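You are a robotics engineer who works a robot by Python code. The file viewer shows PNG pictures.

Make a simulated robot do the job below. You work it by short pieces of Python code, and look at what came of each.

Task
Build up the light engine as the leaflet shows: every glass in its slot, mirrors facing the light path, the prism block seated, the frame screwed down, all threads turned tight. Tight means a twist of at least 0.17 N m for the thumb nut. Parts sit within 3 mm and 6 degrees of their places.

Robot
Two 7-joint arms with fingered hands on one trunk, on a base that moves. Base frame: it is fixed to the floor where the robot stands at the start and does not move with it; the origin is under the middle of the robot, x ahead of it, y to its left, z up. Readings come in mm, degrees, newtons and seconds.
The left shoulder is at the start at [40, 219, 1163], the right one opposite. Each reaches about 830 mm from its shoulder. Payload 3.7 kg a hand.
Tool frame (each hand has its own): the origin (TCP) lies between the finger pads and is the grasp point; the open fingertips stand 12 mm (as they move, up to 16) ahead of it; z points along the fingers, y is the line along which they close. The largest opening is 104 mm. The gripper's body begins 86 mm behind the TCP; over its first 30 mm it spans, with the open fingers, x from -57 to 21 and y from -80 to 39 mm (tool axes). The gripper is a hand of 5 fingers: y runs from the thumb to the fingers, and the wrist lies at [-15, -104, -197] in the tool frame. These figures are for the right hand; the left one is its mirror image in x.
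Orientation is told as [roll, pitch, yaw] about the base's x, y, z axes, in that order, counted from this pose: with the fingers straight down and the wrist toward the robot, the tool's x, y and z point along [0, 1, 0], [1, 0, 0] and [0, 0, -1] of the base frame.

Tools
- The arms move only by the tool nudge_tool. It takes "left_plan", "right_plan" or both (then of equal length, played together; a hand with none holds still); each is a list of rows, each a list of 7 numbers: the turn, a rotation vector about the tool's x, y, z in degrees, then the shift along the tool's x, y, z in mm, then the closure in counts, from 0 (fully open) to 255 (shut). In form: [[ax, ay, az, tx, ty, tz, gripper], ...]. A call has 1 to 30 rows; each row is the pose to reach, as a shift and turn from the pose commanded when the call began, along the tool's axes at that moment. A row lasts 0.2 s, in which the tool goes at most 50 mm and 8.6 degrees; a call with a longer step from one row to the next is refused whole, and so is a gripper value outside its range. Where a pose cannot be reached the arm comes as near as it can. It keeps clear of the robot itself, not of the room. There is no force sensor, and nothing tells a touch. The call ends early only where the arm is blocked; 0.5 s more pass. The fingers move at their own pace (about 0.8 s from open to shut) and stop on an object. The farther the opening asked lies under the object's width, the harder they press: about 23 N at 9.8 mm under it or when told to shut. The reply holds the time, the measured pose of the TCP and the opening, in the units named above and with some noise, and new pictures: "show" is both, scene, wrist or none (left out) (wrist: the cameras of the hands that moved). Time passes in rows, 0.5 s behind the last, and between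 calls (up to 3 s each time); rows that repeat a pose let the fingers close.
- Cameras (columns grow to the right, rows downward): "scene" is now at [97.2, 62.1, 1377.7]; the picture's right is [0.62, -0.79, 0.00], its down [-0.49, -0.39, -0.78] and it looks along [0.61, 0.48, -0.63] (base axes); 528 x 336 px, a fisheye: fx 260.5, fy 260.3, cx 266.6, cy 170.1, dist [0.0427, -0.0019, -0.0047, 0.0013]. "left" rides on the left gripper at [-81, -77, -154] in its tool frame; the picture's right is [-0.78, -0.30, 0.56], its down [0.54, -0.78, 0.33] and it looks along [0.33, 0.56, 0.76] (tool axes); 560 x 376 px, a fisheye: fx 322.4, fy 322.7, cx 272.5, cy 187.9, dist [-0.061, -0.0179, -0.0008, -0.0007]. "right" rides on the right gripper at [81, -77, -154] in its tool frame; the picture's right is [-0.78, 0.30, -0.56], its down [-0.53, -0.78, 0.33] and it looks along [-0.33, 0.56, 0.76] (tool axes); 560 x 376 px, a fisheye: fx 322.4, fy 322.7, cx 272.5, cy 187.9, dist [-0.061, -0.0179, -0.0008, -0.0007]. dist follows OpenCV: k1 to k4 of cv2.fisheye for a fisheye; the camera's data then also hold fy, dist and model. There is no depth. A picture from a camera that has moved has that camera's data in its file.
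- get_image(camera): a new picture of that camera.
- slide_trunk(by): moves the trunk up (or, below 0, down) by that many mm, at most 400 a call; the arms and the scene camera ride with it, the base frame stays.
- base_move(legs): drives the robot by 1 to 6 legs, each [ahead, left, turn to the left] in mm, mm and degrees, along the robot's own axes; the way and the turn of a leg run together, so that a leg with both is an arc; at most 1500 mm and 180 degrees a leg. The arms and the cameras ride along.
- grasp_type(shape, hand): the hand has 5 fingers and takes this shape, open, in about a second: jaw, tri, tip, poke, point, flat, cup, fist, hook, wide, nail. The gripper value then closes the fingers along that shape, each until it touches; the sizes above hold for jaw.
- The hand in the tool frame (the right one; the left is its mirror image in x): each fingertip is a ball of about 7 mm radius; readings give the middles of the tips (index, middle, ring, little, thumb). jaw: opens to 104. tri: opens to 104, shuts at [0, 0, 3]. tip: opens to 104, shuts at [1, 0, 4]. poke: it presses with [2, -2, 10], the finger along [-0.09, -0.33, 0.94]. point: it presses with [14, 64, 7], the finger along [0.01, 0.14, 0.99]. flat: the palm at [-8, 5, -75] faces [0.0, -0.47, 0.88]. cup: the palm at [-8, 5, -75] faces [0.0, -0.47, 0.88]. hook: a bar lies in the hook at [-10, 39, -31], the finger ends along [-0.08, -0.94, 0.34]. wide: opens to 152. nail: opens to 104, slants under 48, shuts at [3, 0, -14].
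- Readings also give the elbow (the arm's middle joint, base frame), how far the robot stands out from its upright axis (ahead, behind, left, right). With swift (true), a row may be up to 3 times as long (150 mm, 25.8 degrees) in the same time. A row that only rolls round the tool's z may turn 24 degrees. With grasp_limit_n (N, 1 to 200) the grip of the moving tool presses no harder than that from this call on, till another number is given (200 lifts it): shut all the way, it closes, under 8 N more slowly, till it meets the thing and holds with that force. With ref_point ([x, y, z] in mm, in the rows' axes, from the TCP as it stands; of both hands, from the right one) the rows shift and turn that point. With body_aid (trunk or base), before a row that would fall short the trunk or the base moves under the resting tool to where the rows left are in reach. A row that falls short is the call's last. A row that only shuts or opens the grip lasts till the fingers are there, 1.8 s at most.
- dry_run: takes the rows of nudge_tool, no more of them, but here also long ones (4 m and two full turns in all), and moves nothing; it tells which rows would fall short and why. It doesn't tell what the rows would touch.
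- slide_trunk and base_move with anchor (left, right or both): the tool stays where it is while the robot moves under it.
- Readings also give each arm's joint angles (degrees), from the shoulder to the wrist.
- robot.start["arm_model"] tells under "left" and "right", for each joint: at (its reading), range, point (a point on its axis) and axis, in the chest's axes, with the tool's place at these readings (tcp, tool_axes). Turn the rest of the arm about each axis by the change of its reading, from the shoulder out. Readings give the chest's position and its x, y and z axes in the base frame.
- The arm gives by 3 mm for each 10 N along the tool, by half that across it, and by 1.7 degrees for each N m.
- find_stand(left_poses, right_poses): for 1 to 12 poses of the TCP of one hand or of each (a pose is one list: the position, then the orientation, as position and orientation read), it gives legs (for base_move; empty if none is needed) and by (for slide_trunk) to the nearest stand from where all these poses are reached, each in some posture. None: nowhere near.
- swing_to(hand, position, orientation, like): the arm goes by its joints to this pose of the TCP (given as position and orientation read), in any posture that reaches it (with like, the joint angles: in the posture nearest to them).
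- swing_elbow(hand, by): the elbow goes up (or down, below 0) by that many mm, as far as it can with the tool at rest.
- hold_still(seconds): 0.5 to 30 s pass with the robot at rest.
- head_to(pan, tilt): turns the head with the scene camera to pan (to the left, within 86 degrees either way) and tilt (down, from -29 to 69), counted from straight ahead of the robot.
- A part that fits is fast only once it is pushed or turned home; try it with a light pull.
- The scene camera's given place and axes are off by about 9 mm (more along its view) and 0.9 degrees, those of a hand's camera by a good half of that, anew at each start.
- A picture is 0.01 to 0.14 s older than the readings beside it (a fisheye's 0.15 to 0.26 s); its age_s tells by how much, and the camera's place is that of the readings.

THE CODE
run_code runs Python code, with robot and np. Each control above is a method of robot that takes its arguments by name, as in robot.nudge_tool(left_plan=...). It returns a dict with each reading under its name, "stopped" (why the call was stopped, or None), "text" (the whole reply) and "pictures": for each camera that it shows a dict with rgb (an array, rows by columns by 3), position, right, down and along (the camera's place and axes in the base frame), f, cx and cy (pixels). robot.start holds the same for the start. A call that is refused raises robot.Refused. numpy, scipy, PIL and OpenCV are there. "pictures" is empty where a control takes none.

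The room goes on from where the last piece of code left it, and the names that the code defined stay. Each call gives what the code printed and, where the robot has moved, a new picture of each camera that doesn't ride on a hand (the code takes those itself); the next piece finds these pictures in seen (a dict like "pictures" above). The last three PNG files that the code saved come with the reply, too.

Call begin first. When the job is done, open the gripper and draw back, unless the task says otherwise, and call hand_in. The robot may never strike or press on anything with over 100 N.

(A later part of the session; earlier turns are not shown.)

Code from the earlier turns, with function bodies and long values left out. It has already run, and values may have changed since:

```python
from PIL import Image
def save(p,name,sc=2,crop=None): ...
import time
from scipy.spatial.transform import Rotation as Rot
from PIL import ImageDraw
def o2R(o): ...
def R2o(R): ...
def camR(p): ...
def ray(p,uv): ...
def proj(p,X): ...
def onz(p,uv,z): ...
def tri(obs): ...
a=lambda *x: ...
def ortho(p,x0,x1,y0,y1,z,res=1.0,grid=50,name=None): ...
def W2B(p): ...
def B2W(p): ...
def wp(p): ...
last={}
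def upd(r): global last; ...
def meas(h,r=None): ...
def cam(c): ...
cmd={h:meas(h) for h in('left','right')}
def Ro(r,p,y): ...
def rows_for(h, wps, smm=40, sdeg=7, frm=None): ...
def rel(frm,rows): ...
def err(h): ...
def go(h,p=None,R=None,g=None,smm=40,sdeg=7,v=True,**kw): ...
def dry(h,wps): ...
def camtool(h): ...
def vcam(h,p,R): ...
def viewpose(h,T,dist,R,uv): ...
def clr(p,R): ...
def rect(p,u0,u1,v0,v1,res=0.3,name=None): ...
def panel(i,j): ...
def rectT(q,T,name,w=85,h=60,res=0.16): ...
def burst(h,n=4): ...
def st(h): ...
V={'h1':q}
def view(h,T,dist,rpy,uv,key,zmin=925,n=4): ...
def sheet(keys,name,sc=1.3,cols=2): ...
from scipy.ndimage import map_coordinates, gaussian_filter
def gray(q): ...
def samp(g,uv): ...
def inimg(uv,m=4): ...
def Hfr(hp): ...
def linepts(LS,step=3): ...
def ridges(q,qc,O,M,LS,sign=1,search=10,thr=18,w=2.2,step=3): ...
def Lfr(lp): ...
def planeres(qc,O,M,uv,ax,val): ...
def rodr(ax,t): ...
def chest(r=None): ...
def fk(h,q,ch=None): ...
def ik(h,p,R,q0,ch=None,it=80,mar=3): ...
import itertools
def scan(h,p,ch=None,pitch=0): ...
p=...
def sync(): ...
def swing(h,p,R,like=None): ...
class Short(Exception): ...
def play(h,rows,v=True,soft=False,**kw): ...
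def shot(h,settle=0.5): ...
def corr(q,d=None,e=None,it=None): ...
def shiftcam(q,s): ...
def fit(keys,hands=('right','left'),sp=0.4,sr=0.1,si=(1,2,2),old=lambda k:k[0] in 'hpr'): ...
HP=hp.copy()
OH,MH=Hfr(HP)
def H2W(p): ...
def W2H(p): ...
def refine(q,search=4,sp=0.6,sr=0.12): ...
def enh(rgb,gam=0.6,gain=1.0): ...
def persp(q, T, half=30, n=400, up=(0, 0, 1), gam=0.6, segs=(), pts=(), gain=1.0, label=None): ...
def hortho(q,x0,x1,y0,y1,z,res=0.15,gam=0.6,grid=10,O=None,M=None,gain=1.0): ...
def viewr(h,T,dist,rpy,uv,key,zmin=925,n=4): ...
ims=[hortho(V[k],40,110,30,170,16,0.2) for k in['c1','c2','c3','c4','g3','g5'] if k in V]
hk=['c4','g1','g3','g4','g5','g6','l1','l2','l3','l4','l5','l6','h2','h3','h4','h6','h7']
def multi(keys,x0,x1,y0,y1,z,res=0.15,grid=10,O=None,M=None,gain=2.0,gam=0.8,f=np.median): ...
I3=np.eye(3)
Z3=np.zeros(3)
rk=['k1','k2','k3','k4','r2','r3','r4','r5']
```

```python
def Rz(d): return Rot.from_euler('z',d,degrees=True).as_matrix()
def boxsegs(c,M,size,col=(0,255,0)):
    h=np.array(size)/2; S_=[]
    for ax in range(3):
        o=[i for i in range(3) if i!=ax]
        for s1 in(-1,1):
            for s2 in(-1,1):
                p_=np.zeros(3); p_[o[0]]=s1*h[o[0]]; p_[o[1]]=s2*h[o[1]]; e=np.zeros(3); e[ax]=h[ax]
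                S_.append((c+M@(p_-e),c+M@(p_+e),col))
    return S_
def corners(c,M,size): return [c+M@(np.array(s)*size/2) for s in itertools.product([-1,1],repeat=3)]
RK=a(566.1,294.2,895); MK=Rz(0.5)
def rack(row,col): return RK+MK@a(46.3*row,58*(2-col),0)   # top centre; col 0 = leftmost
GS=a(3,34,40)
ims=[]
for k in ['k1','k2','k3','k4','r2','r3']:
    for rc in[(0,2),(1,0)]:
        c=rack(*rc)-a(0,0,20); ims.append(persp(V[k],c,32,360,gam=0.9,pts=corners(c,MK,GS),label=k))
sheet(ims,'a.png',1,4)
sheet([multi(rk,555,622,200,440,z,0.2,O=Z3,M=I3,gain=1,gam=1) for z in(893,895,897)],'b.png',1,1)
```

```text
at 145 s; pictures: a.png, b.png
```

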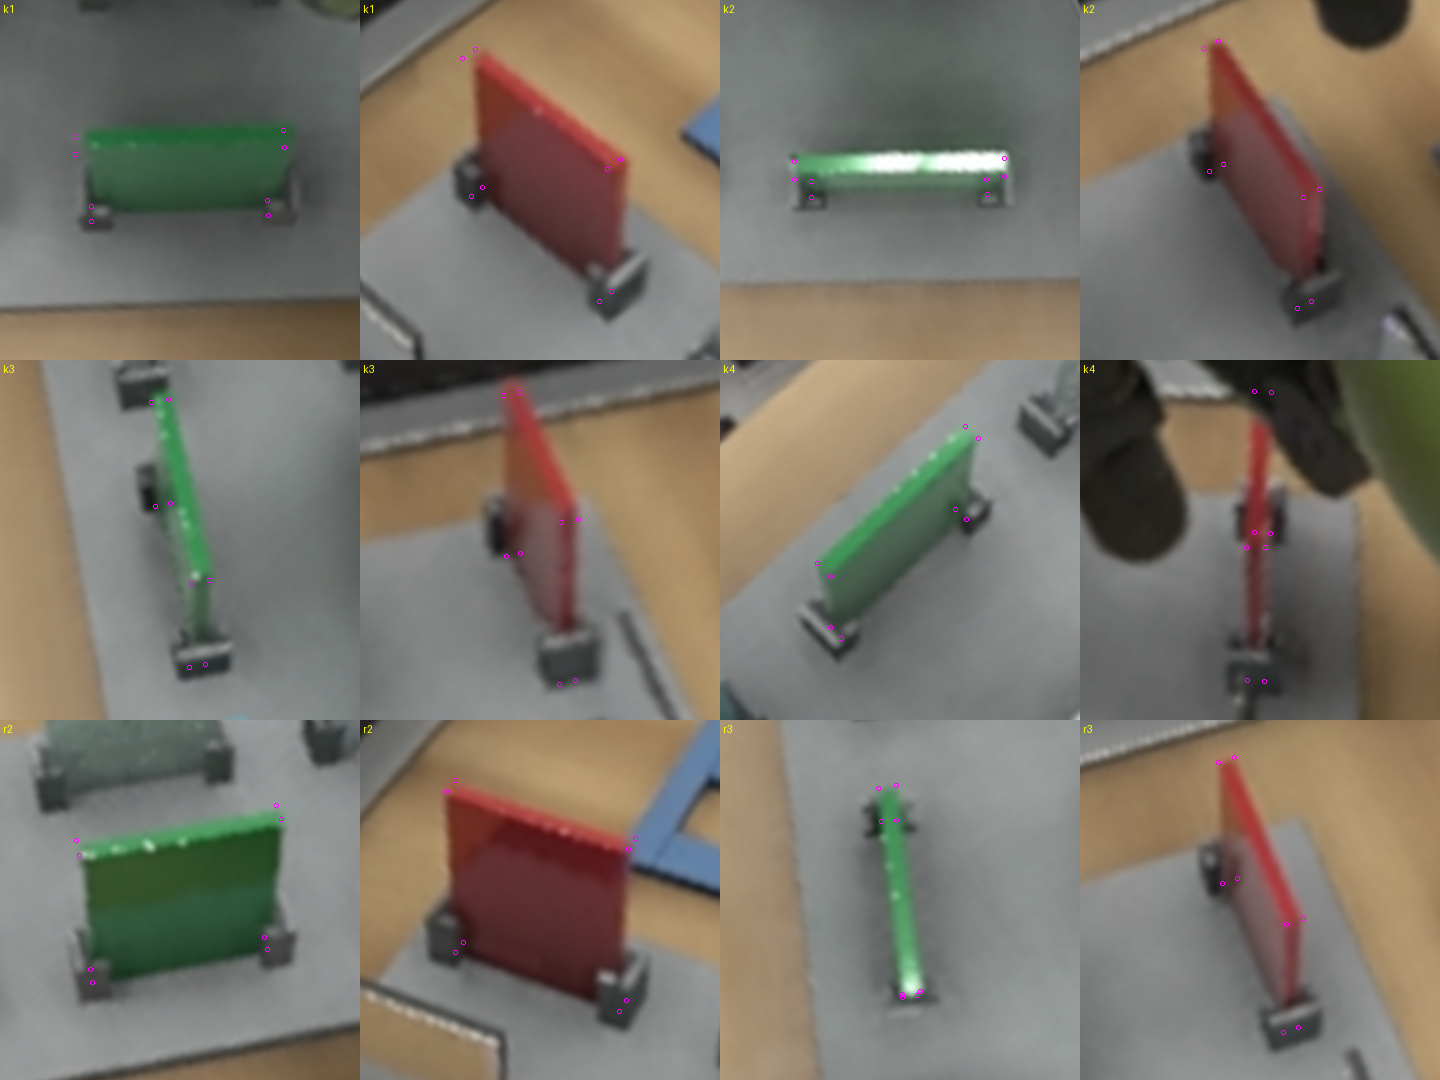

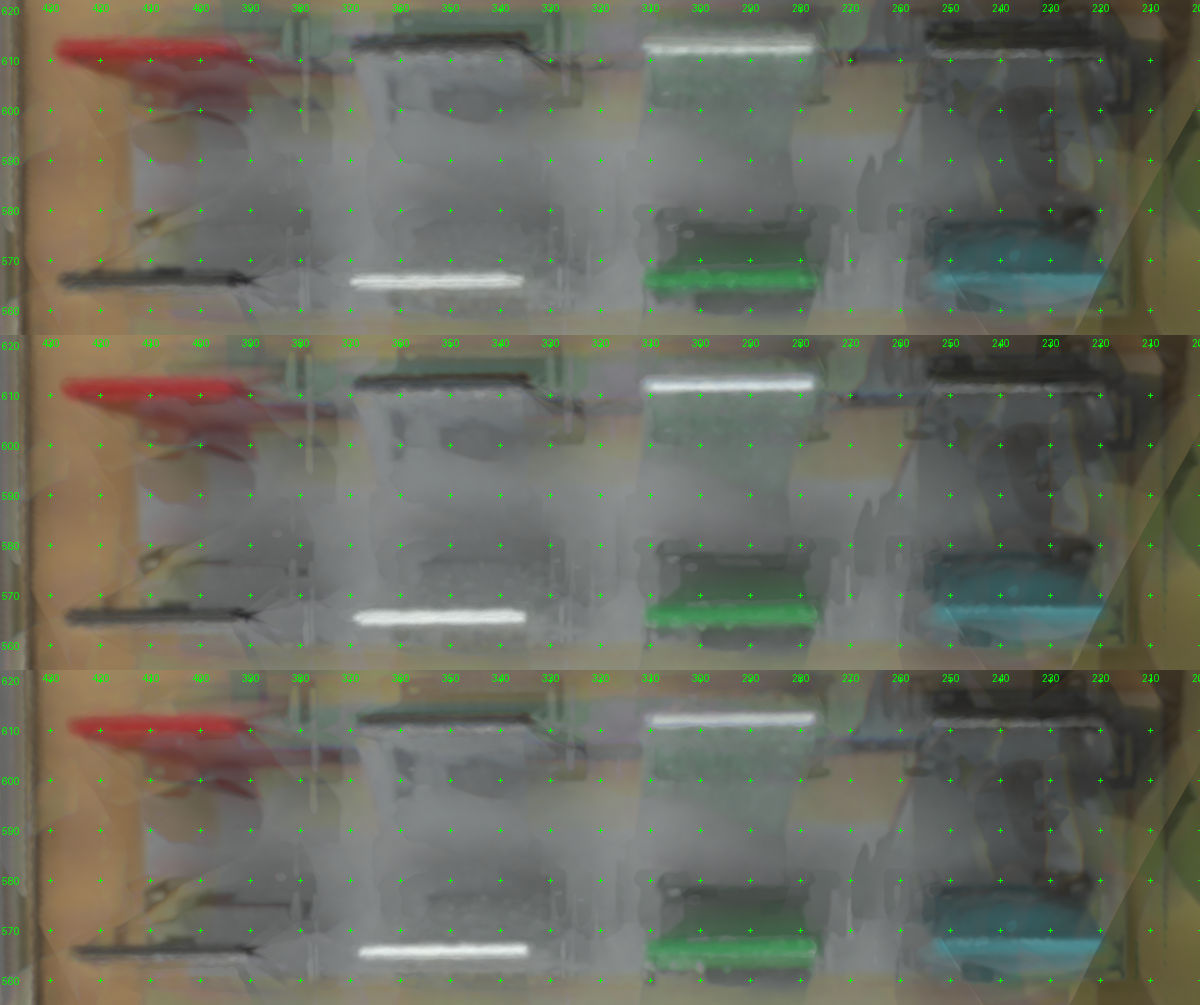

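```python
go('right',a(600,400,1000),Ro(0,0,70))
go('right',a(600,560,1000),Ro(0,0,0),g=150)
def Rt(yaw,tilt=0,side=0): return Rz(yaw)@Ro(side,-tilt,0)
def R2l(R): return R2o(R)
R=Rt(-85,50); p=viewpose('left',a(600,560,1020),300,R,(385,170)); print(p,ray(vcam('left',p,R),a(385,170)),dry('left',[(p,R)]))
```

```text
right p [600.45 400.7  998.8 ] o [ 0.3 -0.3 70.1] err [ 0.45  0.7  -1.2 ] [0.38 0.18 0.1 ] open 46.4 q [ 101   57 -112  112  106  -41  -25] elb [ 394.   80. 1266.] t 147.3
right p [ 600.14  560.48 1000.7 ] o [-0.1  0.1 -0.2] err [0.14 0.48 0.7 ] [-0.1  0.1 -0.2] open 42.5 q [ 101   16 -107  116   56  -81  107] elb [ 515.  264. 1281.] t 149.8
[ 664.9   691.85 1043.  ] [ 0.1  -0.97 -0.22] every row is in reach
left fingertips at the last pose, as now bent (base frame): [[514.0, 843.0, 1076.0], [528.0, 849.0, 1075.0], [542.0, 858.0, 1076.0], [553.0, 865.0, 1078.0], [512.0, 797.0, 1070.0]]
at 150 s; pictures: scene
```

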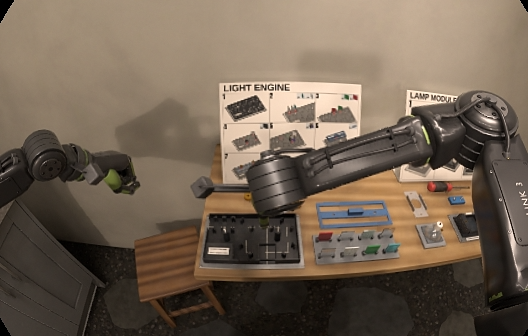

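```python
go('left',p+a(0,15,0),R); q=burst('left'); V['f1']=q; save(q,'a.png',2)
def tips(h='right',r=None):
    r=r or last; p,R=meas(h,r); return p+np.array(r[h+'_fingertips'])@R.T
pr,Rr=meas('right'); T=tips()
segs=[(pr+Rr@a(0,y,-60),pr+Rr@a(0,y,20),(0,255,255)) for y in(-41,-17,17,41)]+[(pr+Rr@a(0,-50,z),pr+Rr@a(0,50,z),(0,255,255)) for z in(0,-20,-40)]
qr=burst('right'); V['f2']=qr
sheet([persp(q,pr+a(0,0,20),65,700,pts=[T[0],T[4]],segs=segs),persp(qr,pr,50,700,pts=[T[0],T[4]])],'b.png',1,2)
```

```text
left p [ 666.14  706.5  1042.4 ] o [ -0.2 -50.1 -84.6] err [ 1.24 -0.34 -0.6 ] [-0.11  0.12  0.25] open 95.9 q [ 56  53 -63  79 160 -63 -94] elb [ 382. 1015. 1124.] t 153.3
at 154 s; pictures: scene, a.png, b.png
```

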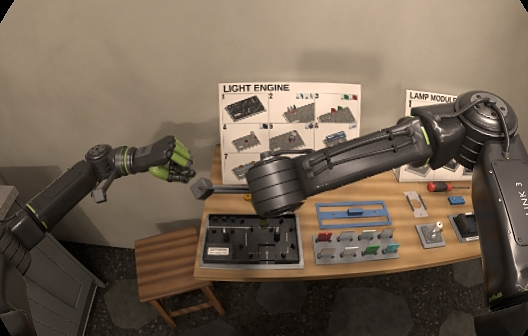

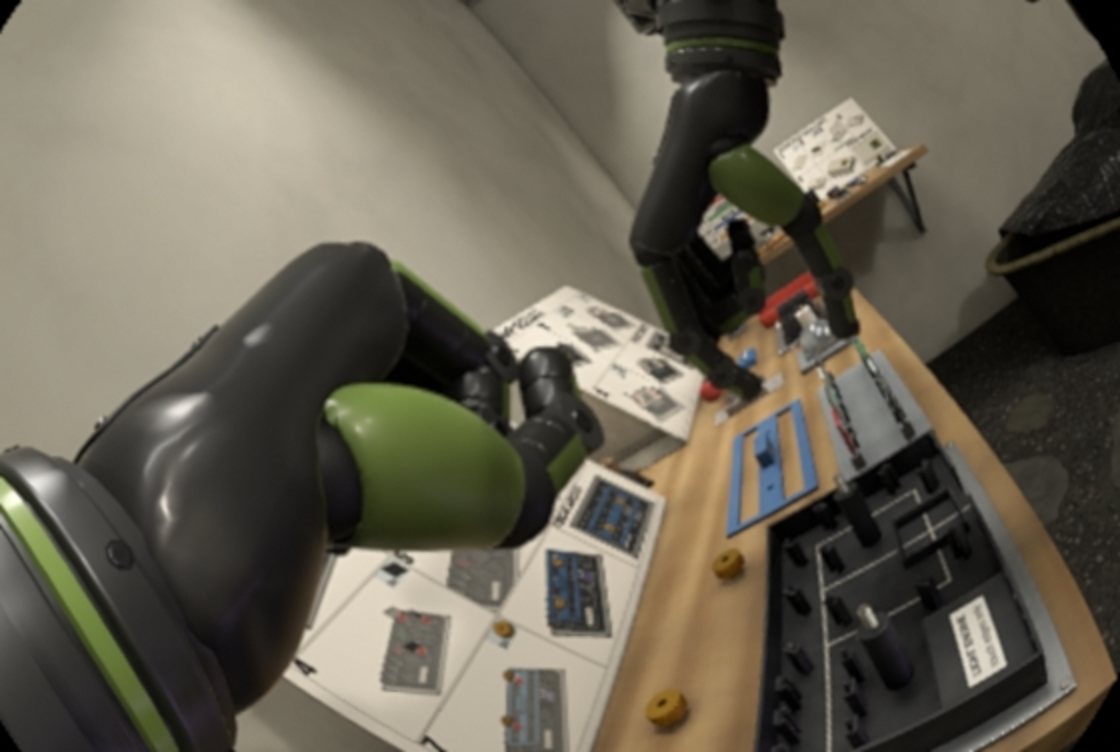

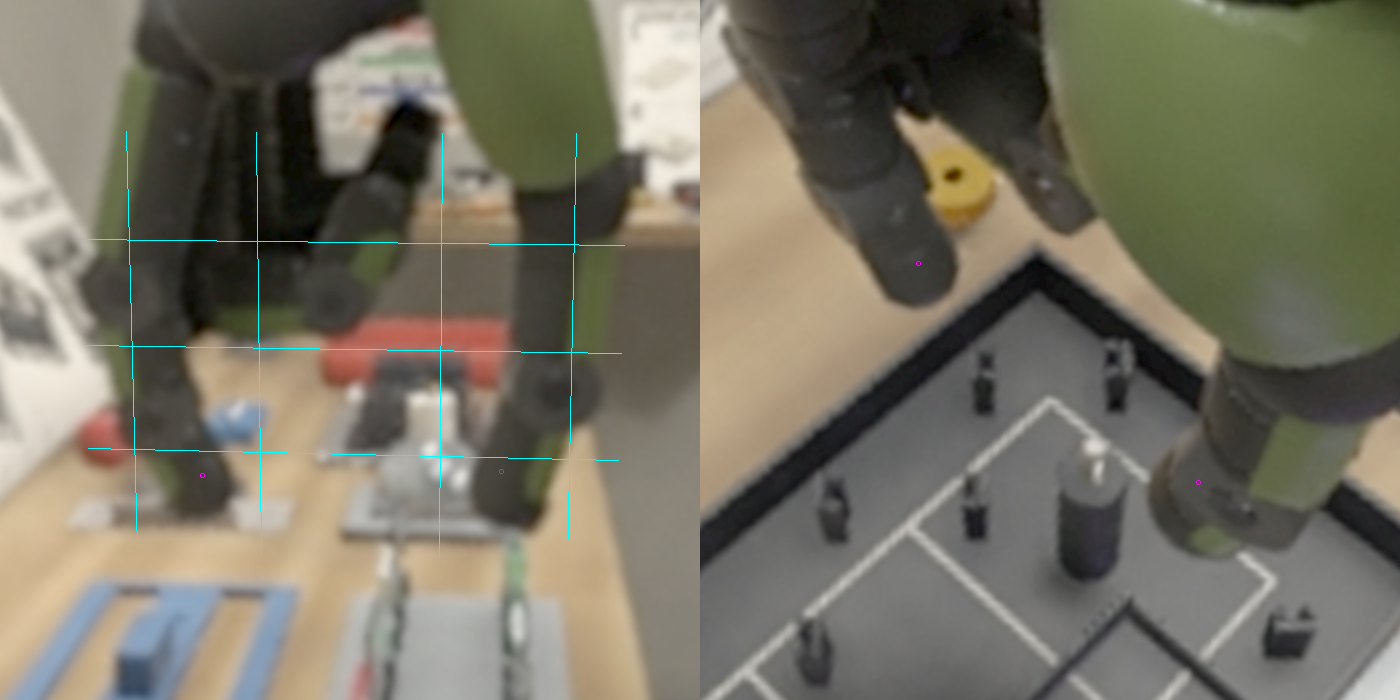

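```python
print(refine(V['f2']))
hk2=['c4','g1','g3','g4','g5','g6','l1','l2','l3','l4','l5','l6','h2','h3','h4','h6','h7','f2']
ims=[multi(hk2,20,56,82,118,z,0.1,grid=5,gain=1.6) for z in(38,41,44,50)]+[multi(hk2,20,56,82,118,z,0.1,grid=5,gain=1.2) for z in(52,54,56,58)]+[multi(hk2,20,56,-46,-10,z,0.1,grid=5,gain=1.6) for z in(41,52,54,56)]
sheet(ims,'a.png',1,4)
```

```text
(array([-0.23,  0.4 ,  0.63, -0.04,  0.04, -0.09]), 233, array([45, 92, 15, 46, 35]))
at 154 s; pictures: a.png
```

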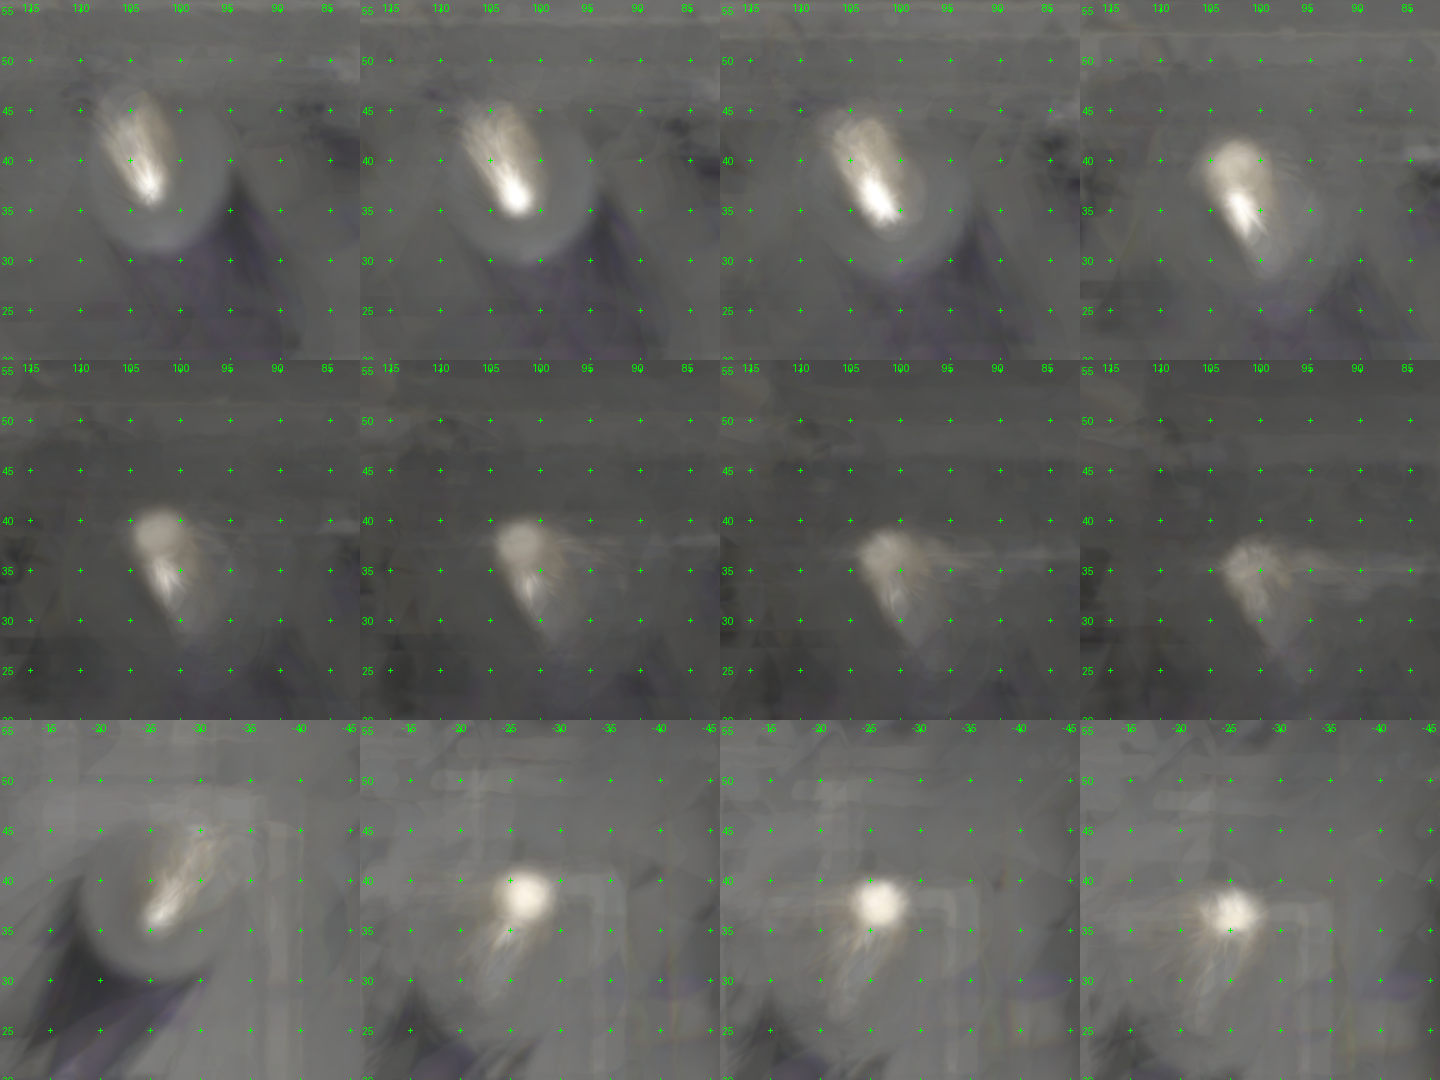

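```python
go('left',a(640,800,1030),Rt(-50,20))
def servo(h,p,R=None,tol=0.35,n=4,v=True,rtol=0.25,**kw):
    R=cmd[h][1] if R is None else R
    for i in range(n):
        pm,Rm=meas(h); e=p-pm; er=Rot.from_matrix(R@Rm.T).as_rotvec(degrees=True)
        if np.linalg.norm(e)<tol and np.linalg.norm(er)<rtol: break
        assert np.linalg.norm(e)<8
        go(h,cmd[h][0]+e*0.9,Rot.from_rotvec(er*0.8,degrees=True).as_matrix()@cmd[h][1],v=False,**kw)
    if v: pm,Rm=meas(h); print('servo',i,pm-p,R2o(Rm))
RK=a(566.0,294.2,895)
def hover(rc,yaw=90.5,dz=16,g=152):
    T=rack(*rc); R=Ro(0,0,yaw)
    go('right',T+a(0,0,70),R,g=g,v=False); go('right',T+a(0,0,dz),smm=15); servo('right',T+a(0,0,dz),R)
go('right',a(590,400,1000),Ro(0,0,70))
hover((0,3))
q=burst('right'); c=rack(0,3)-a(0,0,20); T=tips()
print(T[0],T[4],rack(0,3))
sheet([persp(q,rack(0,3),45,700,gam=0.9,pts=corners(c,MK,GS)+[T[0],T[4]]),np.array(Image.fromarray(q['rgb']).resize((1042,700)))[:,:700]],'a.png',1,2)
```

```text
left p [ 639.6   800.69 1029.5 ] o [ -0.2 -20.1 -49.6] err [-0.4   0.69 -0.5 ] [-0.2   0.08  0.33] open 95.9 q [ 65  78 -71 112 108 -33 -30] elb [ 286. 1077. 1203.] t 156.9
right p [ 589.48  399.02 1000.1 ] o [ 0.  -0.1 70. ] err [-0.52 -0.98  0.1 ] [ 0.09 -0.03 -0.  ] open 42.5 q [ 107   58 -118  115  107  -39  -24] elb [ 386.   76. 1278.] t 159.3
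right p [566.91 235.23 910.4 ] o [-0.   0.1 90.5] err [ 0.41 -0.98 -0.6 ] [-0.1 -0.   0. ] open 42.2 q [  91   71 -114   94  129  -58  -87] elb [ 326.   44. 1224.] t 162.2
servo 3 [ 0.83  0.78 -0.5 ] [ 0.  -0.5 90.4]
[566.74 265.04 905.94] [567.23 208.62 907.55] [566.51 236.2  895.  ]
at 165 s; pictures: scene, a.png
```

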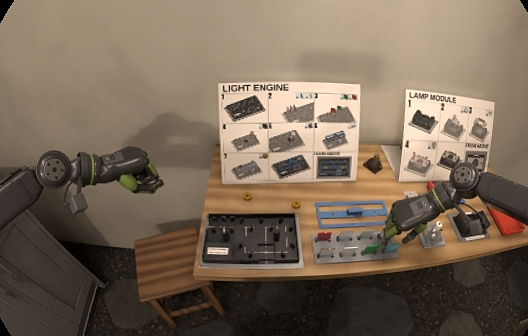

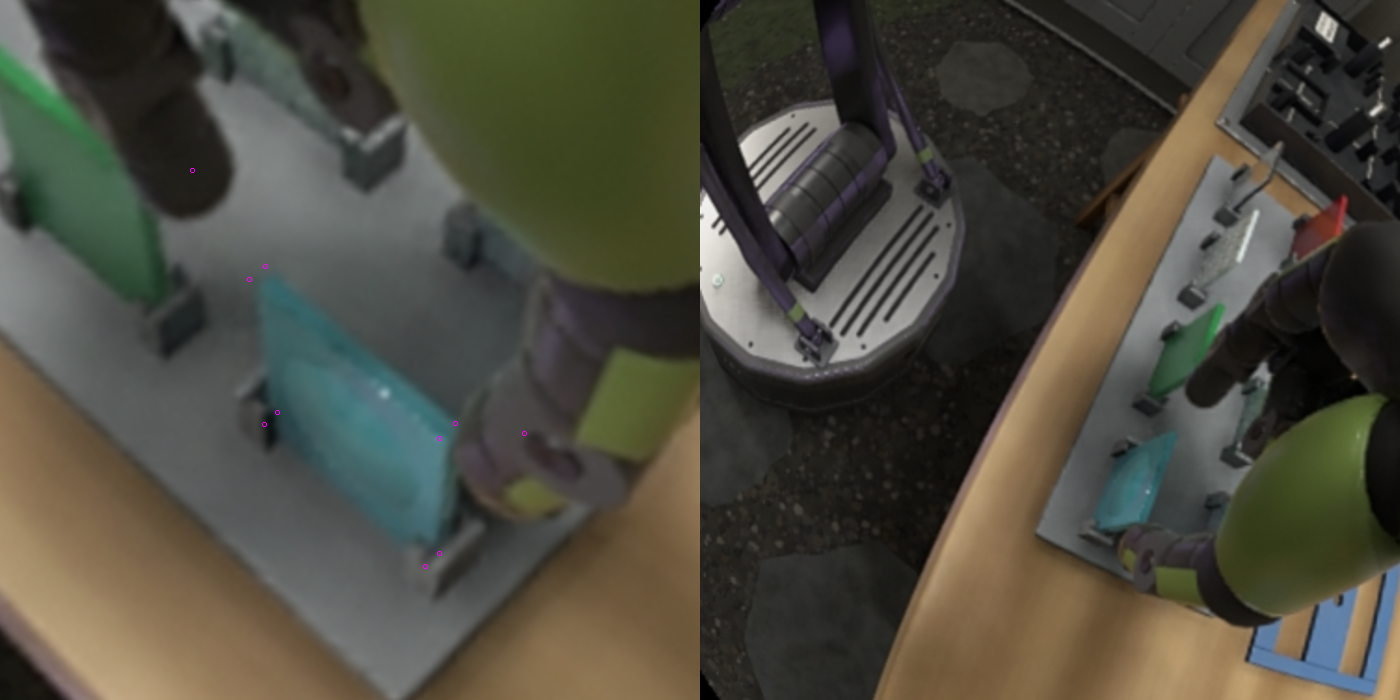

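```python
for i in range(4):
    upd(robot.hold_still(seconds=0.5)); print(err('right'),last['right_joint angles'],last['chest position'])
p0,Rc=cmd['right']; p0=p0.copy()
for d in [(0,0,10),(0,0,0),(0,0,10),(0,0,0),(0.5,0,0),(1,0,0),(1.5,0,0),(1,0,0),(0.5,0,0),(0,0,0),(0,0.5,0),(0,1,0),(0,0.5,0),(0,0,0),(0,-.5,0)]:
    go('right',p0+a(*d),v=False); print(d,meas('right')[0]-p0,err('right')[1])
```

```text
(array([ 0.36, -0.3 , -0.95]), array([ 0.18,  0.  , -0.18])) [90.5, 71.0, -113.9, 94.4, 129.7, -57.4, -86.9] [69.0, 575.2, 1232.4]
(array([ 0.36, -0.3 , -0.95]), array([ 0.18,  0.  , -0.18])) [90.5, 71.0, -113.9, 94.4, 129.7, -57.4, -86.9] [69.0, 575.2, 1232.4]
(array([ 0.36, -0.3 , -0.95]), array([ 0.18,  0.  , -0.18])) [90.5, 71.0, -113.9, 94.4, 129.7, -57.4, -86.9] [69.0, 575.2, 1232.4]
(array([ 0.36, -0.3 , -0.95]), array([ 0.18,  0.  , -0.18])) [90.5, 71.0, -113.9, 94.4, 129.7, -57.4, -86.9] [69.0, 575.2, 1232.4]
(0, 0, 10) [-0.32  0.44  9.35] [ 0.18  0.   -0.18]
(0, 0, 0) [-0.72 -0.1  -0.45] [ 0.18  0.   -0.28]
(0, 0, 10) [-0.75 -0.81 10.35] [ 0.08  0.   -0.28]
(0, 0, 0) [-0.97  0.25  0.85] [ 0.18  0.   -0.18]
(0.5, 0, 0) [ 0.11  0.56 -0.05] [ 0.18  0.   -0.28]
(1, 0, 0) [ 0.11  0.56 -0.05] [ 0.18  0.   -0.18]
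(1.5, 0, 0) [1.45 0.12 0.85] [ 0.18  0.   -0.28]
(1, 0, 0) [1.47 0.22 0.75] [ 0.18  0.   -0.18]
(0.5, 0, 0) [-0.05  0.28 -0.95] [ 0.18  0.   -0.18]
(0, 0, 0) [-0.06  0.19 -0.95] [ 0.18  0.   -0.18]
(0, 0.5, 0) [-0.08  0.09 -0.95] [ 0.18  0.   -0.18]
(0, 1, 0) [0.4  0.51 0.05] [ 0.18  0.   -0.18]
(0, 0.5, 0) [0.35 0.21 0.05] [ 0.18  0.   -0.18]
(0, 0, 0) [0.33 0.11 0.05] [ 0.18  0.   -0.18]
(0, -0.5, 0) [0.31 0.02 0.05] [ 0.18  0.   -0.18]
at 175 s; pictures: scene
```

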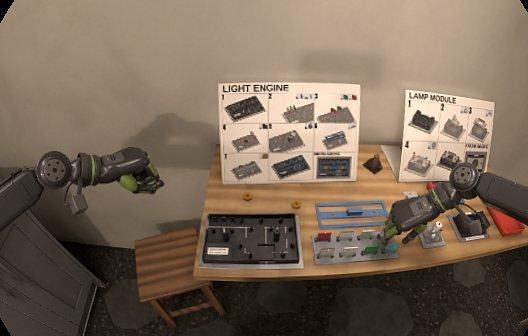

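```python
from scipy.optimize import minimize
def edgescore(q,qc,segs,step=1.0,d=0.7,sig=0.5):
    if '_g' not in q: q['_g']=[gaussian_filter(np.sqrt(q['rgb'][...,c].astype(np.float32)),sig) for c in range(3)]
    tot=0
    for A,B in segs:
        n=max(3,int(np.linalg.norm(B-A)/step)); X=A+(B-A)*np.linspace(0,1,n)[:,None]
        uv=proj(qc,X); t=uv[-1]-uv[0]; L_=np.linalg.norm(t); t/=L_; nn=a(-t[1],t[0])*d
        g=np.array([map_coordinates(G,(uv+nn)[:,::-1].T,order=1)-map_coordinates(G,(uv-nn)[:,::-1].T,order=1) for G in q['_g']])
        tot+=np.sqrt(np.sqrt((g**2).sum(0))+0.05).mean()*L_
    return tot
def gl_edges(top,M,campos,w=34,t=3,zs=(0,29),bottom=False,h=40,ytrim=0):
    # silhouette edges of a glass whose top centre is 'top'
    c=(campos-top)@M; sx=np.sign(c[0]); P=lambda x,y,z: top+M@a(x,y,-z)
    S_=[(P(-sx*t/2,-w/2+ytrim,0),P(-sx*t/2,w/2-ytrim,0))]
    for s in(-1,1):
        xs=-sx if s*c[1]>w/2 else sx
        S_.append((P(xs*t/2,s*w/2,zs[0]),P(xs*t/2,s*w/2,zs[1])))
    if bottom: S_.append((P(sx*t/2,-w/2+4,h),P(sx*t/2,w/2-4,h)))
    return S_
def fit_rack(q,rc,rng=2.5):
    qc=corr(q); T=rack(*rc); best=(-1,None)
    f=lambda d: -edgescore(q,qc,gl_edges(T+a(d[0],d[1],0),MK,qc['position'],zs=(0,20)))
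    G=[(f((x,y)),x,y) for x in np.arange(-rng,rng+.1,.5) for y in np.arange(-rng,rng+.1,.5)]; b=min(G)
    s=minimize(f,b[1:],method='Nelder-Mead',options=dict(xatol=.02,fatol=.01,initial_simplex=np.array([b[1:]]*3)+[[0,0],[.3,0],[0,.3]]))
    return T+a(*s.x,0)
def gl_pts(top,M,h=40): return corners(top-M[:,2]*h/2,M,a(3,34,h))
go('right',p0,v=False)
q=burst('right'); Tg=fit_rack(q,(0,3)); T=tips(); print(Tg,Tg-rack(0,3),'rel to tcp',Tg-q['tool'][0],'rel tips',Tg-(T[0]+T[4])/2,q['ft'][[0,4]])
sheet([persp(q,rack(0,3),40,700,gam=0.9,pts=gl_pts(Tg,MK)+[T[0],T[4]])],'a.png',1,1)
for k in['k1','k3','k4','r2','r3']:
    print(k,[ (fit_rack(V[k],rc)-rack(*rc))[:2] for rc in[(0,2),(1,0),(1,2)]])
```

```text
[567.78 236.64 895.  ] [1.28 0.44 0.  ] rel to tcp [  0.51  -0.55 -16.5 ] rel tips [  0.76  -0.38 -12.75] [[  0.3  28.    4.8]
 [  0.2 -28.4   2.7]]
k1 [array([ 1.11, -0.86]), array([ 0.79, -1.42]), array([ 0.96, -1.41])]
k3 [array([0.68, 2.2 ]), array([0.38, 1.4 ]), array([0.62, 0.83])]
k4 [array([ 0.02, -0.45]), array([ 0.03, -2.07]), array([-0.15, -0.79])]
r2 [array([-0.79, -0.2 ]), array([-3.94, -1.49]), array([-0.7 , -0.14])]
r3 [array([ 0.06, -0.17]), array([-0.35, -0.52]), array([-2.84, -0.56])]
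at 175 s; pictures: scene, a.png
```

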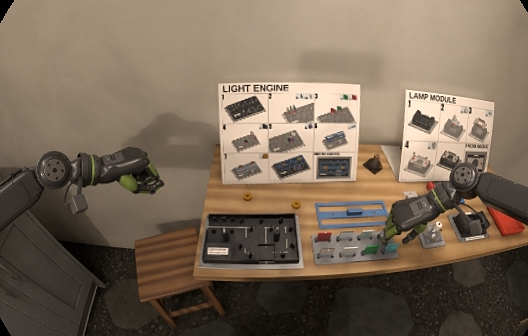

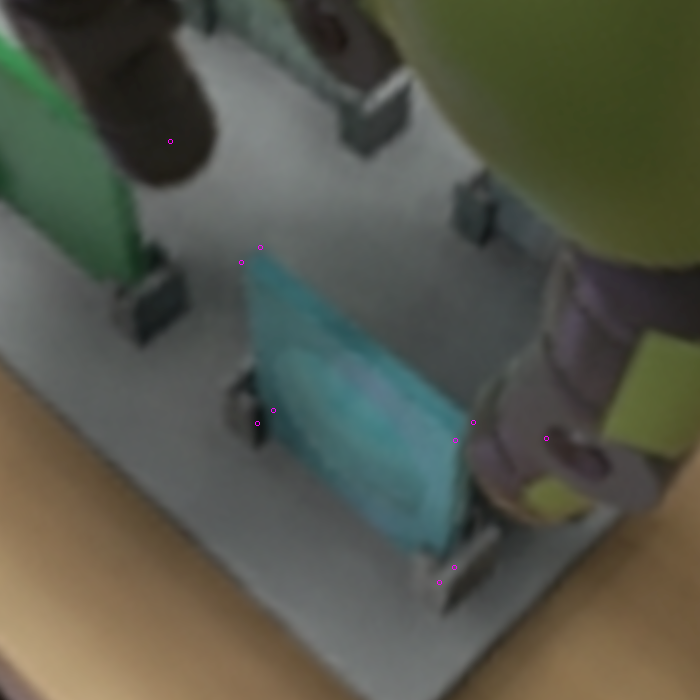

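```python
print(cmd['right'][0])
go('right',cmd['right'][0]+a(0.5,-0.5,-18),smm=5)
q=burst('right'); T=tips(); print(q['ft'][[0,4]])
sheet([persp(q,rack(0,3),40,700,gam=0.9,pts=gl_pts(rack(0,3),MK)+[T[0],T[4]])],'a.png',1,1)
```

```text
[566.96 237.18 911.45]
right p [568.96 236.99 894.3 ] o [ 0.  -0.5 90.3] err [1.5  0.31 0.85] [ 0.18  0.   -0.28] open 42.2 q [  88   70 -115   93  131  -56  -89] elb [ 333.   40. 1224.] t 176.6
[[  0.3  28.    4.8]
 [  0.2 -28.4   2.7]]
at 177 s; pictures: scene, a.png
```

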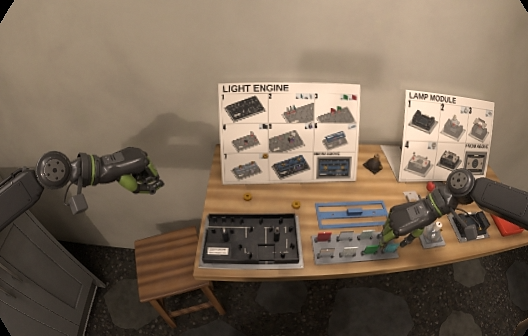

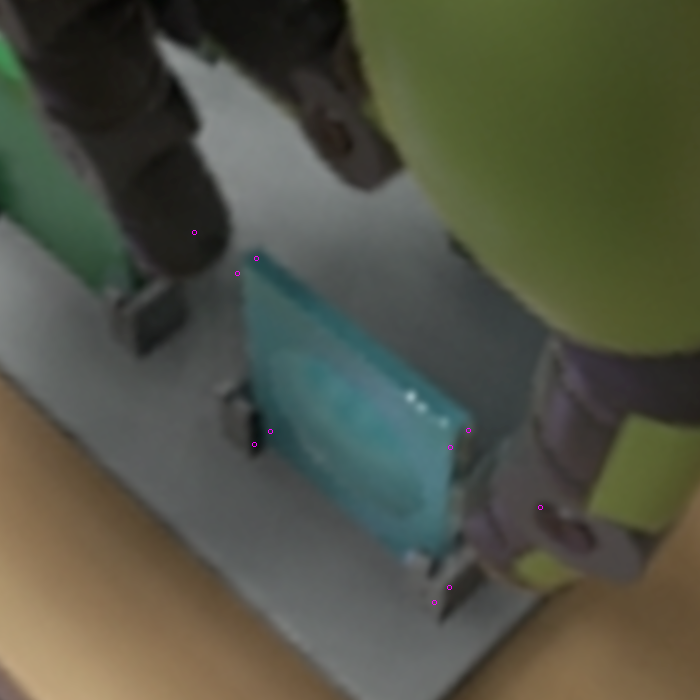

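```python
def setg(h,g,n=1,**kw):
    p,R=cmd[h]; play(h,[(p,R,g)]*n,v=False,**kw); ft=np.array(last[h+'_fingertips']); print('open',last[h+'_opening'],ft[0],ft[4],err(h)[0])
setg('right',255,2,grasp_limit_n=6)
upd(robot.hold_still(seconds=0.5)); print(last['right_opening'],last['right_fingertips'])
q0=burst('right')
go('right',cmd['right'][0]+a(0,0,20),smm=4); q=burst('right'); print(q['ft'][[0,4]])
def inhand(q,gp=a(0,0,-2),Mg=None):
    p,R=q['tool']; Mg=np.diag([-1,1,-1.]) if Mg is None else Mg
    return p+R@gp,R@Mg
sheet([persp(qq,qq['tool'][0]-a(0,0,10),40,700,gam=0.9,pts=gl_pts(*inhand(qq))) for qq in(q0,q)],'a.png',1,2)
```

```text
open 31.1 [ 0.5 21.7  4.3] [  0.3 -22.2   3. ] [ 0.92 -0.09  0.65]
31.2 [[0.5, 21.7, 4.3], [-8.0, -3.8, -56.8], [-24.7, -5.9, -63.8], [-37.2, -6.7, -70.0], [0.3, -22.2, 3.0]]
right p [566.45 237.14 913.1 ] o [ 0.  -0.5 90.4] err [-1.01  0.46 -0.35] [ 0.18  0.   -0.18] open 30.1 q [  90   71 -114   94  130  -58  -87] elb [ 326.   40. 1225.] t 181.0
[[  0.5  21.7   4.3]
 [  0.7 -21.8   2.6]]
at 182 s; pictures: scene, a.png
```

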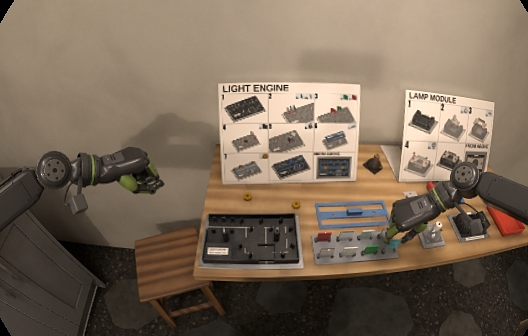

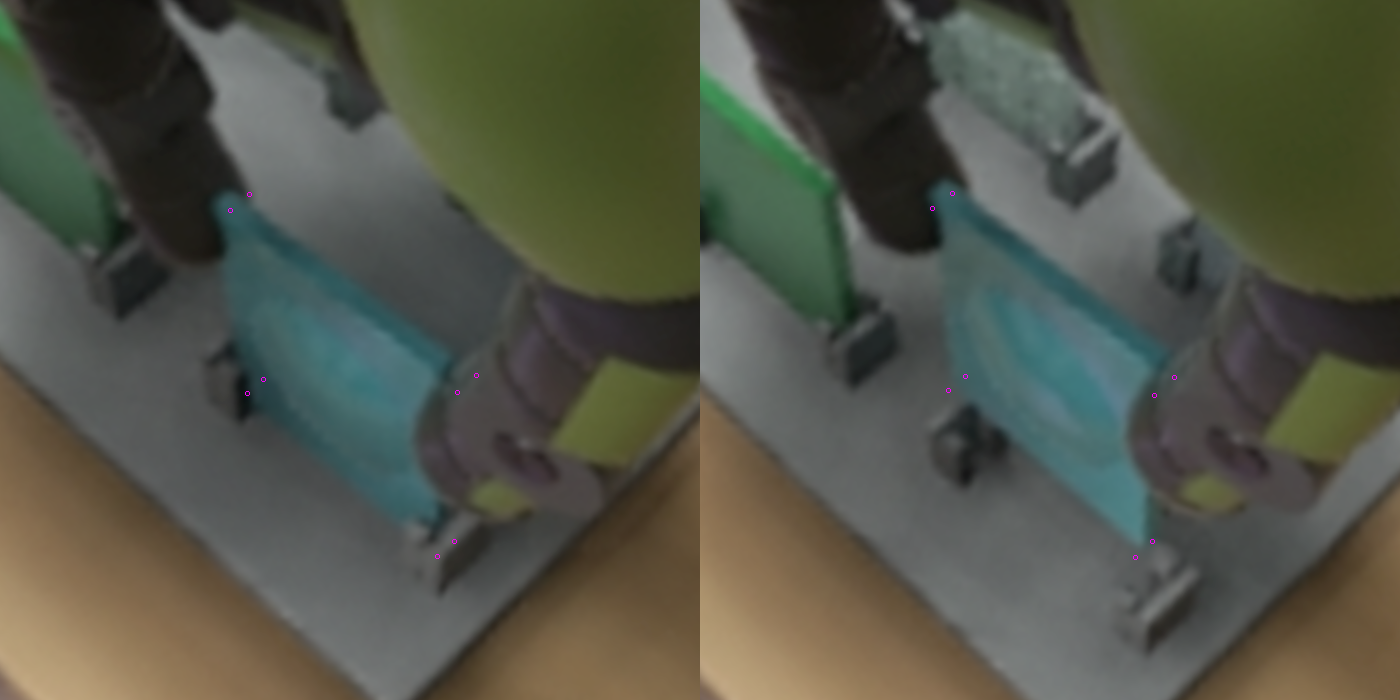

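```python
go('right',a(567,240,1000),smm=25,v=False)
go('right',a(600,450,1010),Ro(0,0,45),smm=30,v=False)
SL={1:(76.05,136,0),2:(76.05,112,0),3:(76.05,88,0),'red':(76.05,52.05,45),'green':(76.05,0,45),'A':(76.05,-52.05,45),'B':(0,52.05,45),'C':(0,-52.05,-45)}
def slot(k,z=0): return H2W([SL[k][0],SL[k][1],z])
def slotR(k): return Ro(0,0,SL[k][2]+HP[3])
R=Rt(-80,33); p=viewpose('left',slot(2,30),290,R,(385,170)); print(p,ray(vcam('left',p,R),a(385,170)),dry('left',[(p,R)]))
print(dry('right',[(slot(3,130),slotR(3)),(slot(3,38),slotR(3)),(slot(1,38),slotR(3))]))
```

```text
[711.24 783.5  941.63] [ 0.17 -0.85 -0.49] every row is in reach
left fingertips at the last pose, as now bent (base frame): [[543.0, 929.0, 987.0], [557.0, 936.0, 986.0], [570.0, 946.0, 989.0], [580.0, 952.0, 992.0], [544.0, 886.0, 968.0]]
every row is in reach
right fingertips at the last pose, as now bent (base frame): [[543.0, 800.0, 892.0], [520.0, 788.0, 954.0], [521.0, 771.0, 961.0], [522.0, 759.0, 966.0], [500.0, 792.0, 893.0]]
at 186 s; pictures: scene
```

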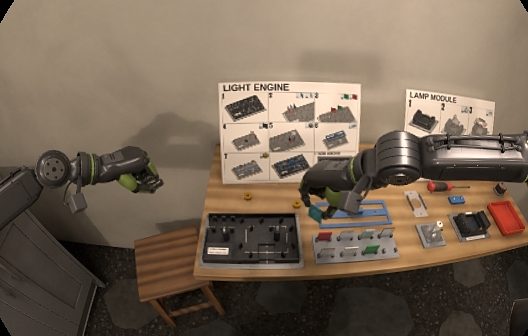

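```python
go('left',p,R)
go('right',slot(3,125),slotR(3),smm=30)
go('right',slot(3,72),smm=12)
def look(n=3):
    qr=burst('right',n); ql=burst('left',n); print('R',refine(qr),'\nL',refine(ql)); return qr,ql
qr,ql=look()
save(np.hstack([qr['rgb'],ql['rgb']]),'b.png',1.4)
def truetool(q):
    # tool pose implied by the refined camera
    qq=dict(q); qq['e']=None; q0=corr(qq); q1=corr(q); D=camR(q1)@camR(q0).T; p,R=q['tool']
    return q1['position']+D@(p-q0['position']),D@R
def slotsegs(k,col=(0,255,0)):
    M=MH@Rz(SL[k][2]); c=slot(k,20)
    P=[c+M@a(x,y,0) for x,y in[(17,1.5),(17,-1.5),(-17,-1.5),(-17,1.5)]]
    return [(P[i],P[(i+1)%4],col) for i in range(4)]
pt,Rt_=truetool(qr); print(W2H(pt),R2o(Rt_))
top,Mg=pt+Rt_@a(0,0,-2),Rt_@np.diag([-1,1,-1.])
sheet([persp(qq,slot(3,42),42,720,gam=0.7,pts=gl_pts(top,Mg),segs=slotsegs(3)) for qq in(qr,ql)],'a.png',1,2)
```

```text
left p [710.46 782.86 940.9 ] o [ -0.  -33.4 -79.8] err [-0.78 -0.64 -0.73] [-0.39 -0.07  0.2 ] open 95.9 q [ 54  46 -58  58 140 -71 -94] elb [ 398.  992. 1108.] t 187.1
right p [653.63 643.22 981.8 ] o [-0.1 -0.   0.5] err [-0.85  0.15 -1.01] [-0.1  -0.   -0.02] open 30.1 q [  98    2 -108   93   58  -75  100] elb [ 523.  347. 1268.] t 189.1
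right p [654.94 643.69 928.9 ] o [0.  0.  0.6] err [ 0.45  0.62 -0.91] [-0.   -0.    0.08] open 30.1 q [  92    0 -112   90   52  -72  103] elb [ 524.  354. 1240.] t 190.6
R (array([ 0.25, -1.08, -0.1 ,  0.14,  0.11, -0.  ]), 98, array([ 0, 44, 13, 17, 24])) 
L (array([ 0.39, -0.42, -0.37,  0.07,  0.07, -0.07]), 94, array([31, 63,  0,  0,  0]))
[78.16 88.93 71.74] [-0.04 -0.17  0.65]
at 192 s; pictures: scene, b.png, a.png
```

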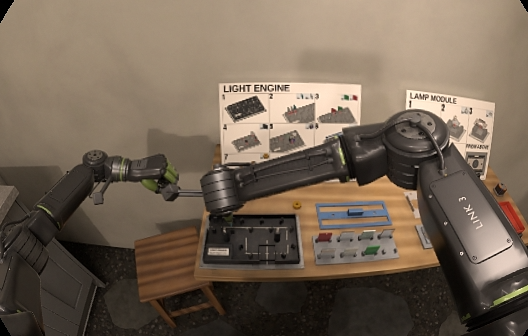

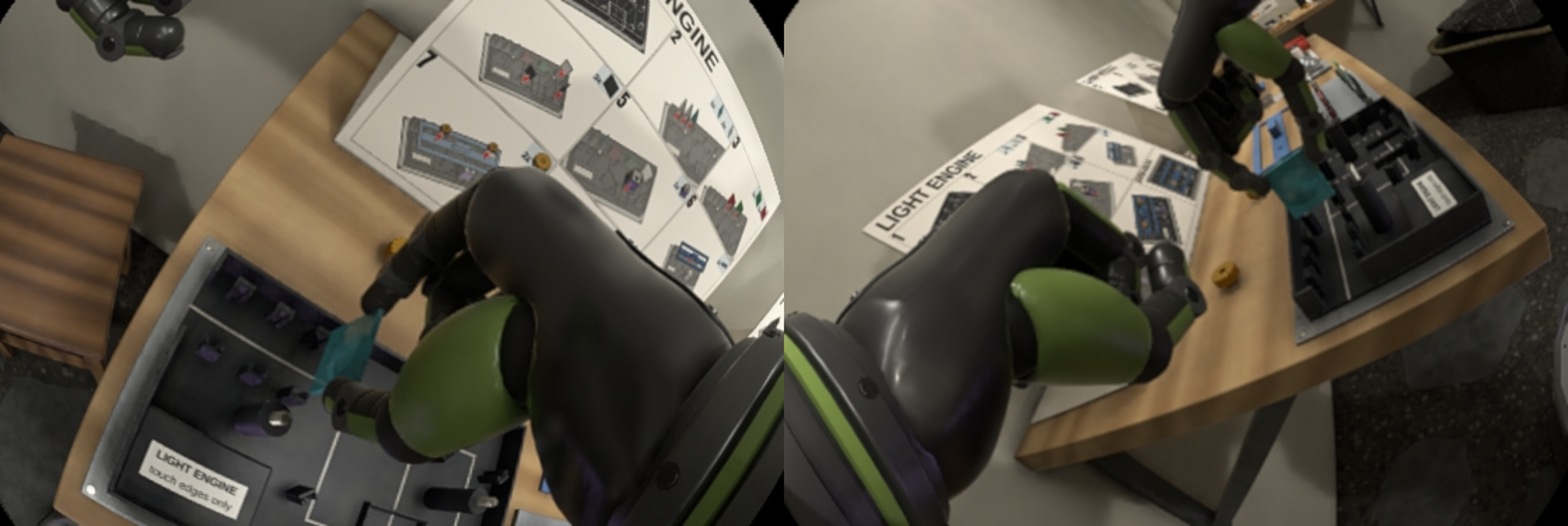

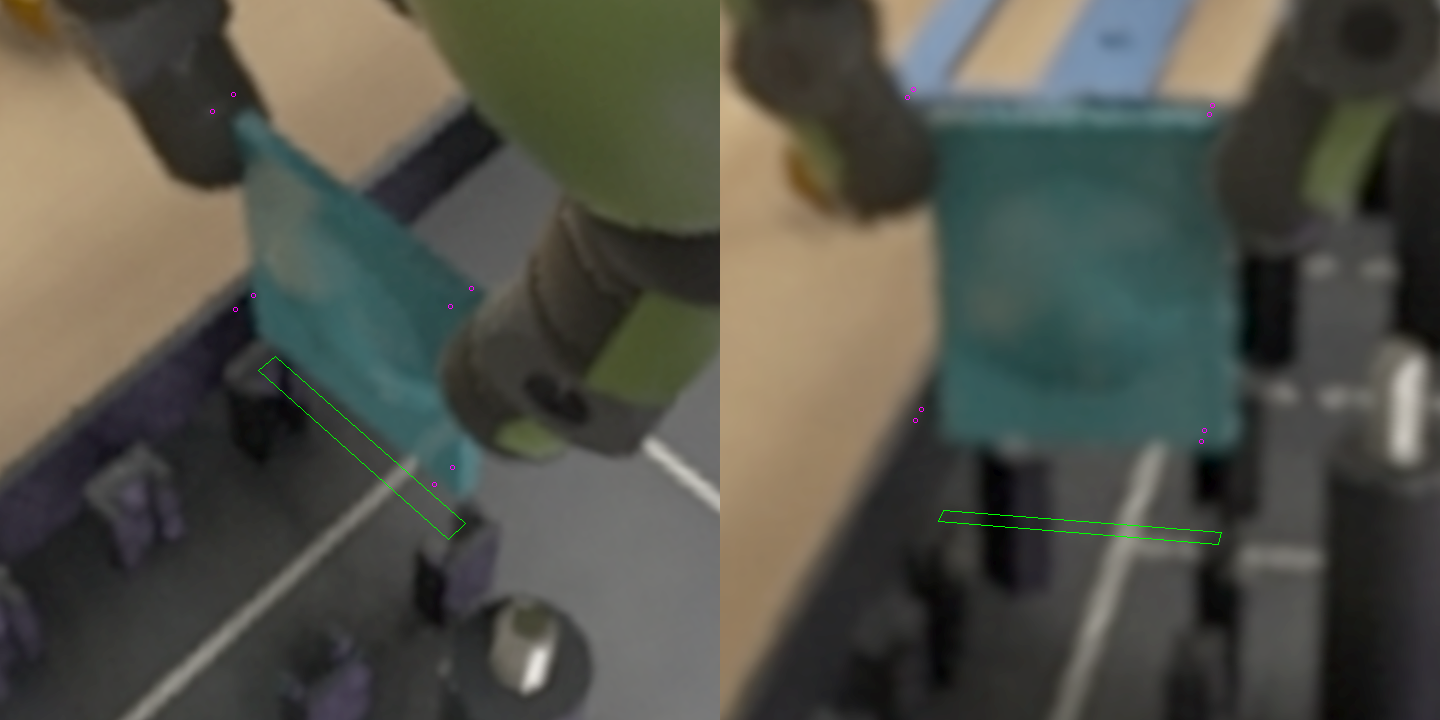

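```python
print(last['right_fingertips'],last['right_opening'])
def sil_edges(top,M,campos,w=34,t=3,h=40,zs=13,thumbside=None):
    c=(campos-top)@M; sx=np.sign(c[0]); P=lambda x,y,z: top+M@a(x,y,-z)
    S_=[(P(-sx*t/2,-w/2+3,0),P(-sx*t/2,w/2-3,0)),(P(sx*t/2,-w/2+1,h),P(sx*t/2,w/2-1,h))]
    for s in(-1,1):
        xs=-sx if s*c[1]>w/2 else sx
        z0=zs if s!=thumbside else 30
        S_.append((P(xs*t/2,s*w/2,z0),P(xs*t/2,s*w/2,h-.5)))
    return S_
def gpose(top0,M0,x):
    D=M0@Rot.from_rotvec(x[3:],degrees=True).as_matrix(); c0=top0-M0[:,2]*20
    return c0+M0@x[:3]+D[:,2]*20,D
def fit_glass(qs,top0,M0,sd=(1.2,1.5,1.5,3,3,2),n=25,seed=0,w=0.25,ts=(-1,None)):
    qcs=[corr(q) for q in qs]; sd=np.array(sd,float); rng=np.random.default_rng(seed)
    def f(x,sig):
        top,M=gpose(top0,M0,x)
        return -sum(edgescore(q,qc,sil_edges(top,M,qc['position'],thumbside=t_),step=1.5,d=sig) for q,qc,t_ in zip(qs,qcs,ts))+w*((x/sd)**2).sum()
    X=[np.zeros(6)]+[rng.normal(size=6)*sd for i in range(300)]; X.sort(key=lambda x:f(x,1.6)); out=[]
    for x in X[:4]:
        for sig in(1.6,0.7):
            s=minimize(f,x,args=(sig,),method='Nelder-Mead',options=dict(maxfev=300,xatol=.03,fatol=.02,initial_simplex=np.vstack([x,x+np.diag(sd*.4)]))); x=s.x
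        out.append((s.fun,x))
    out.sort(key=lambda o:o[0])
    for o in out[:3]: print(round(o[0],1),o[1])
    return gpose(top0,M0,out[0][1])
def report(k,top,M):
    Ms=MH@Rz(SL[k][2]+90); b=top-M[:,2]*40
    if Ms[:,1]@M[:,1]<0: Ms=Ms@Rz(180)
    # Ms: x = normal, y = along the slot
    print('bottom rel slot (normal,along,z)',(b-slot(k))@Ms,'top',(top-slot(k))@Ms,'rot',Rot.from_matrix(Ms.T@M).as_rotvec(degrees=True))
    return Ms
t0=time.time()
top2,M2=fit_glass([qr,ql],top,Mg); print(time.time()-t0)
def slotM(k,M):
    Ms=MH@Rz(SL[k][2]+90)
    return Ms@Rz(180) if Ms[:,1]@M[:,1]<0 else Ms
report(3,top2,M2)
sheet([persp(qq,slot(3,42),42,720,gam=0.7,pts=gl_pts(top2,M2),segs=slotsegs(3)) for qq in(qr,ql)],'a.png',1,2)
```

```text
[[0.5, 21.7, 4.3], [-8.3, -2.7, -58.1], [-24.7, -4.9, -64.6], [-36.9, -5.2, -70.4], [0.7, -21.8, 2.6]] 30.1
-322.0 [ 0.19 -3.29 -0.04 -1.32  0.51  1.01]
-322.0 [ 0.2  -3.28 -0.03 -1.3   0.48  0.98]
-320.7 [ 1.57 -2.81 -3.35 -1.34  0.93  2.07]
2.5192716121673584
bottom rel slot (normal,along,z) [-0.87 -1.54 33.7 ] top [-0.56 -0.73 73.69] rot [-1.16  0.46  1.14]
at 192 s; pictures: a.png
```

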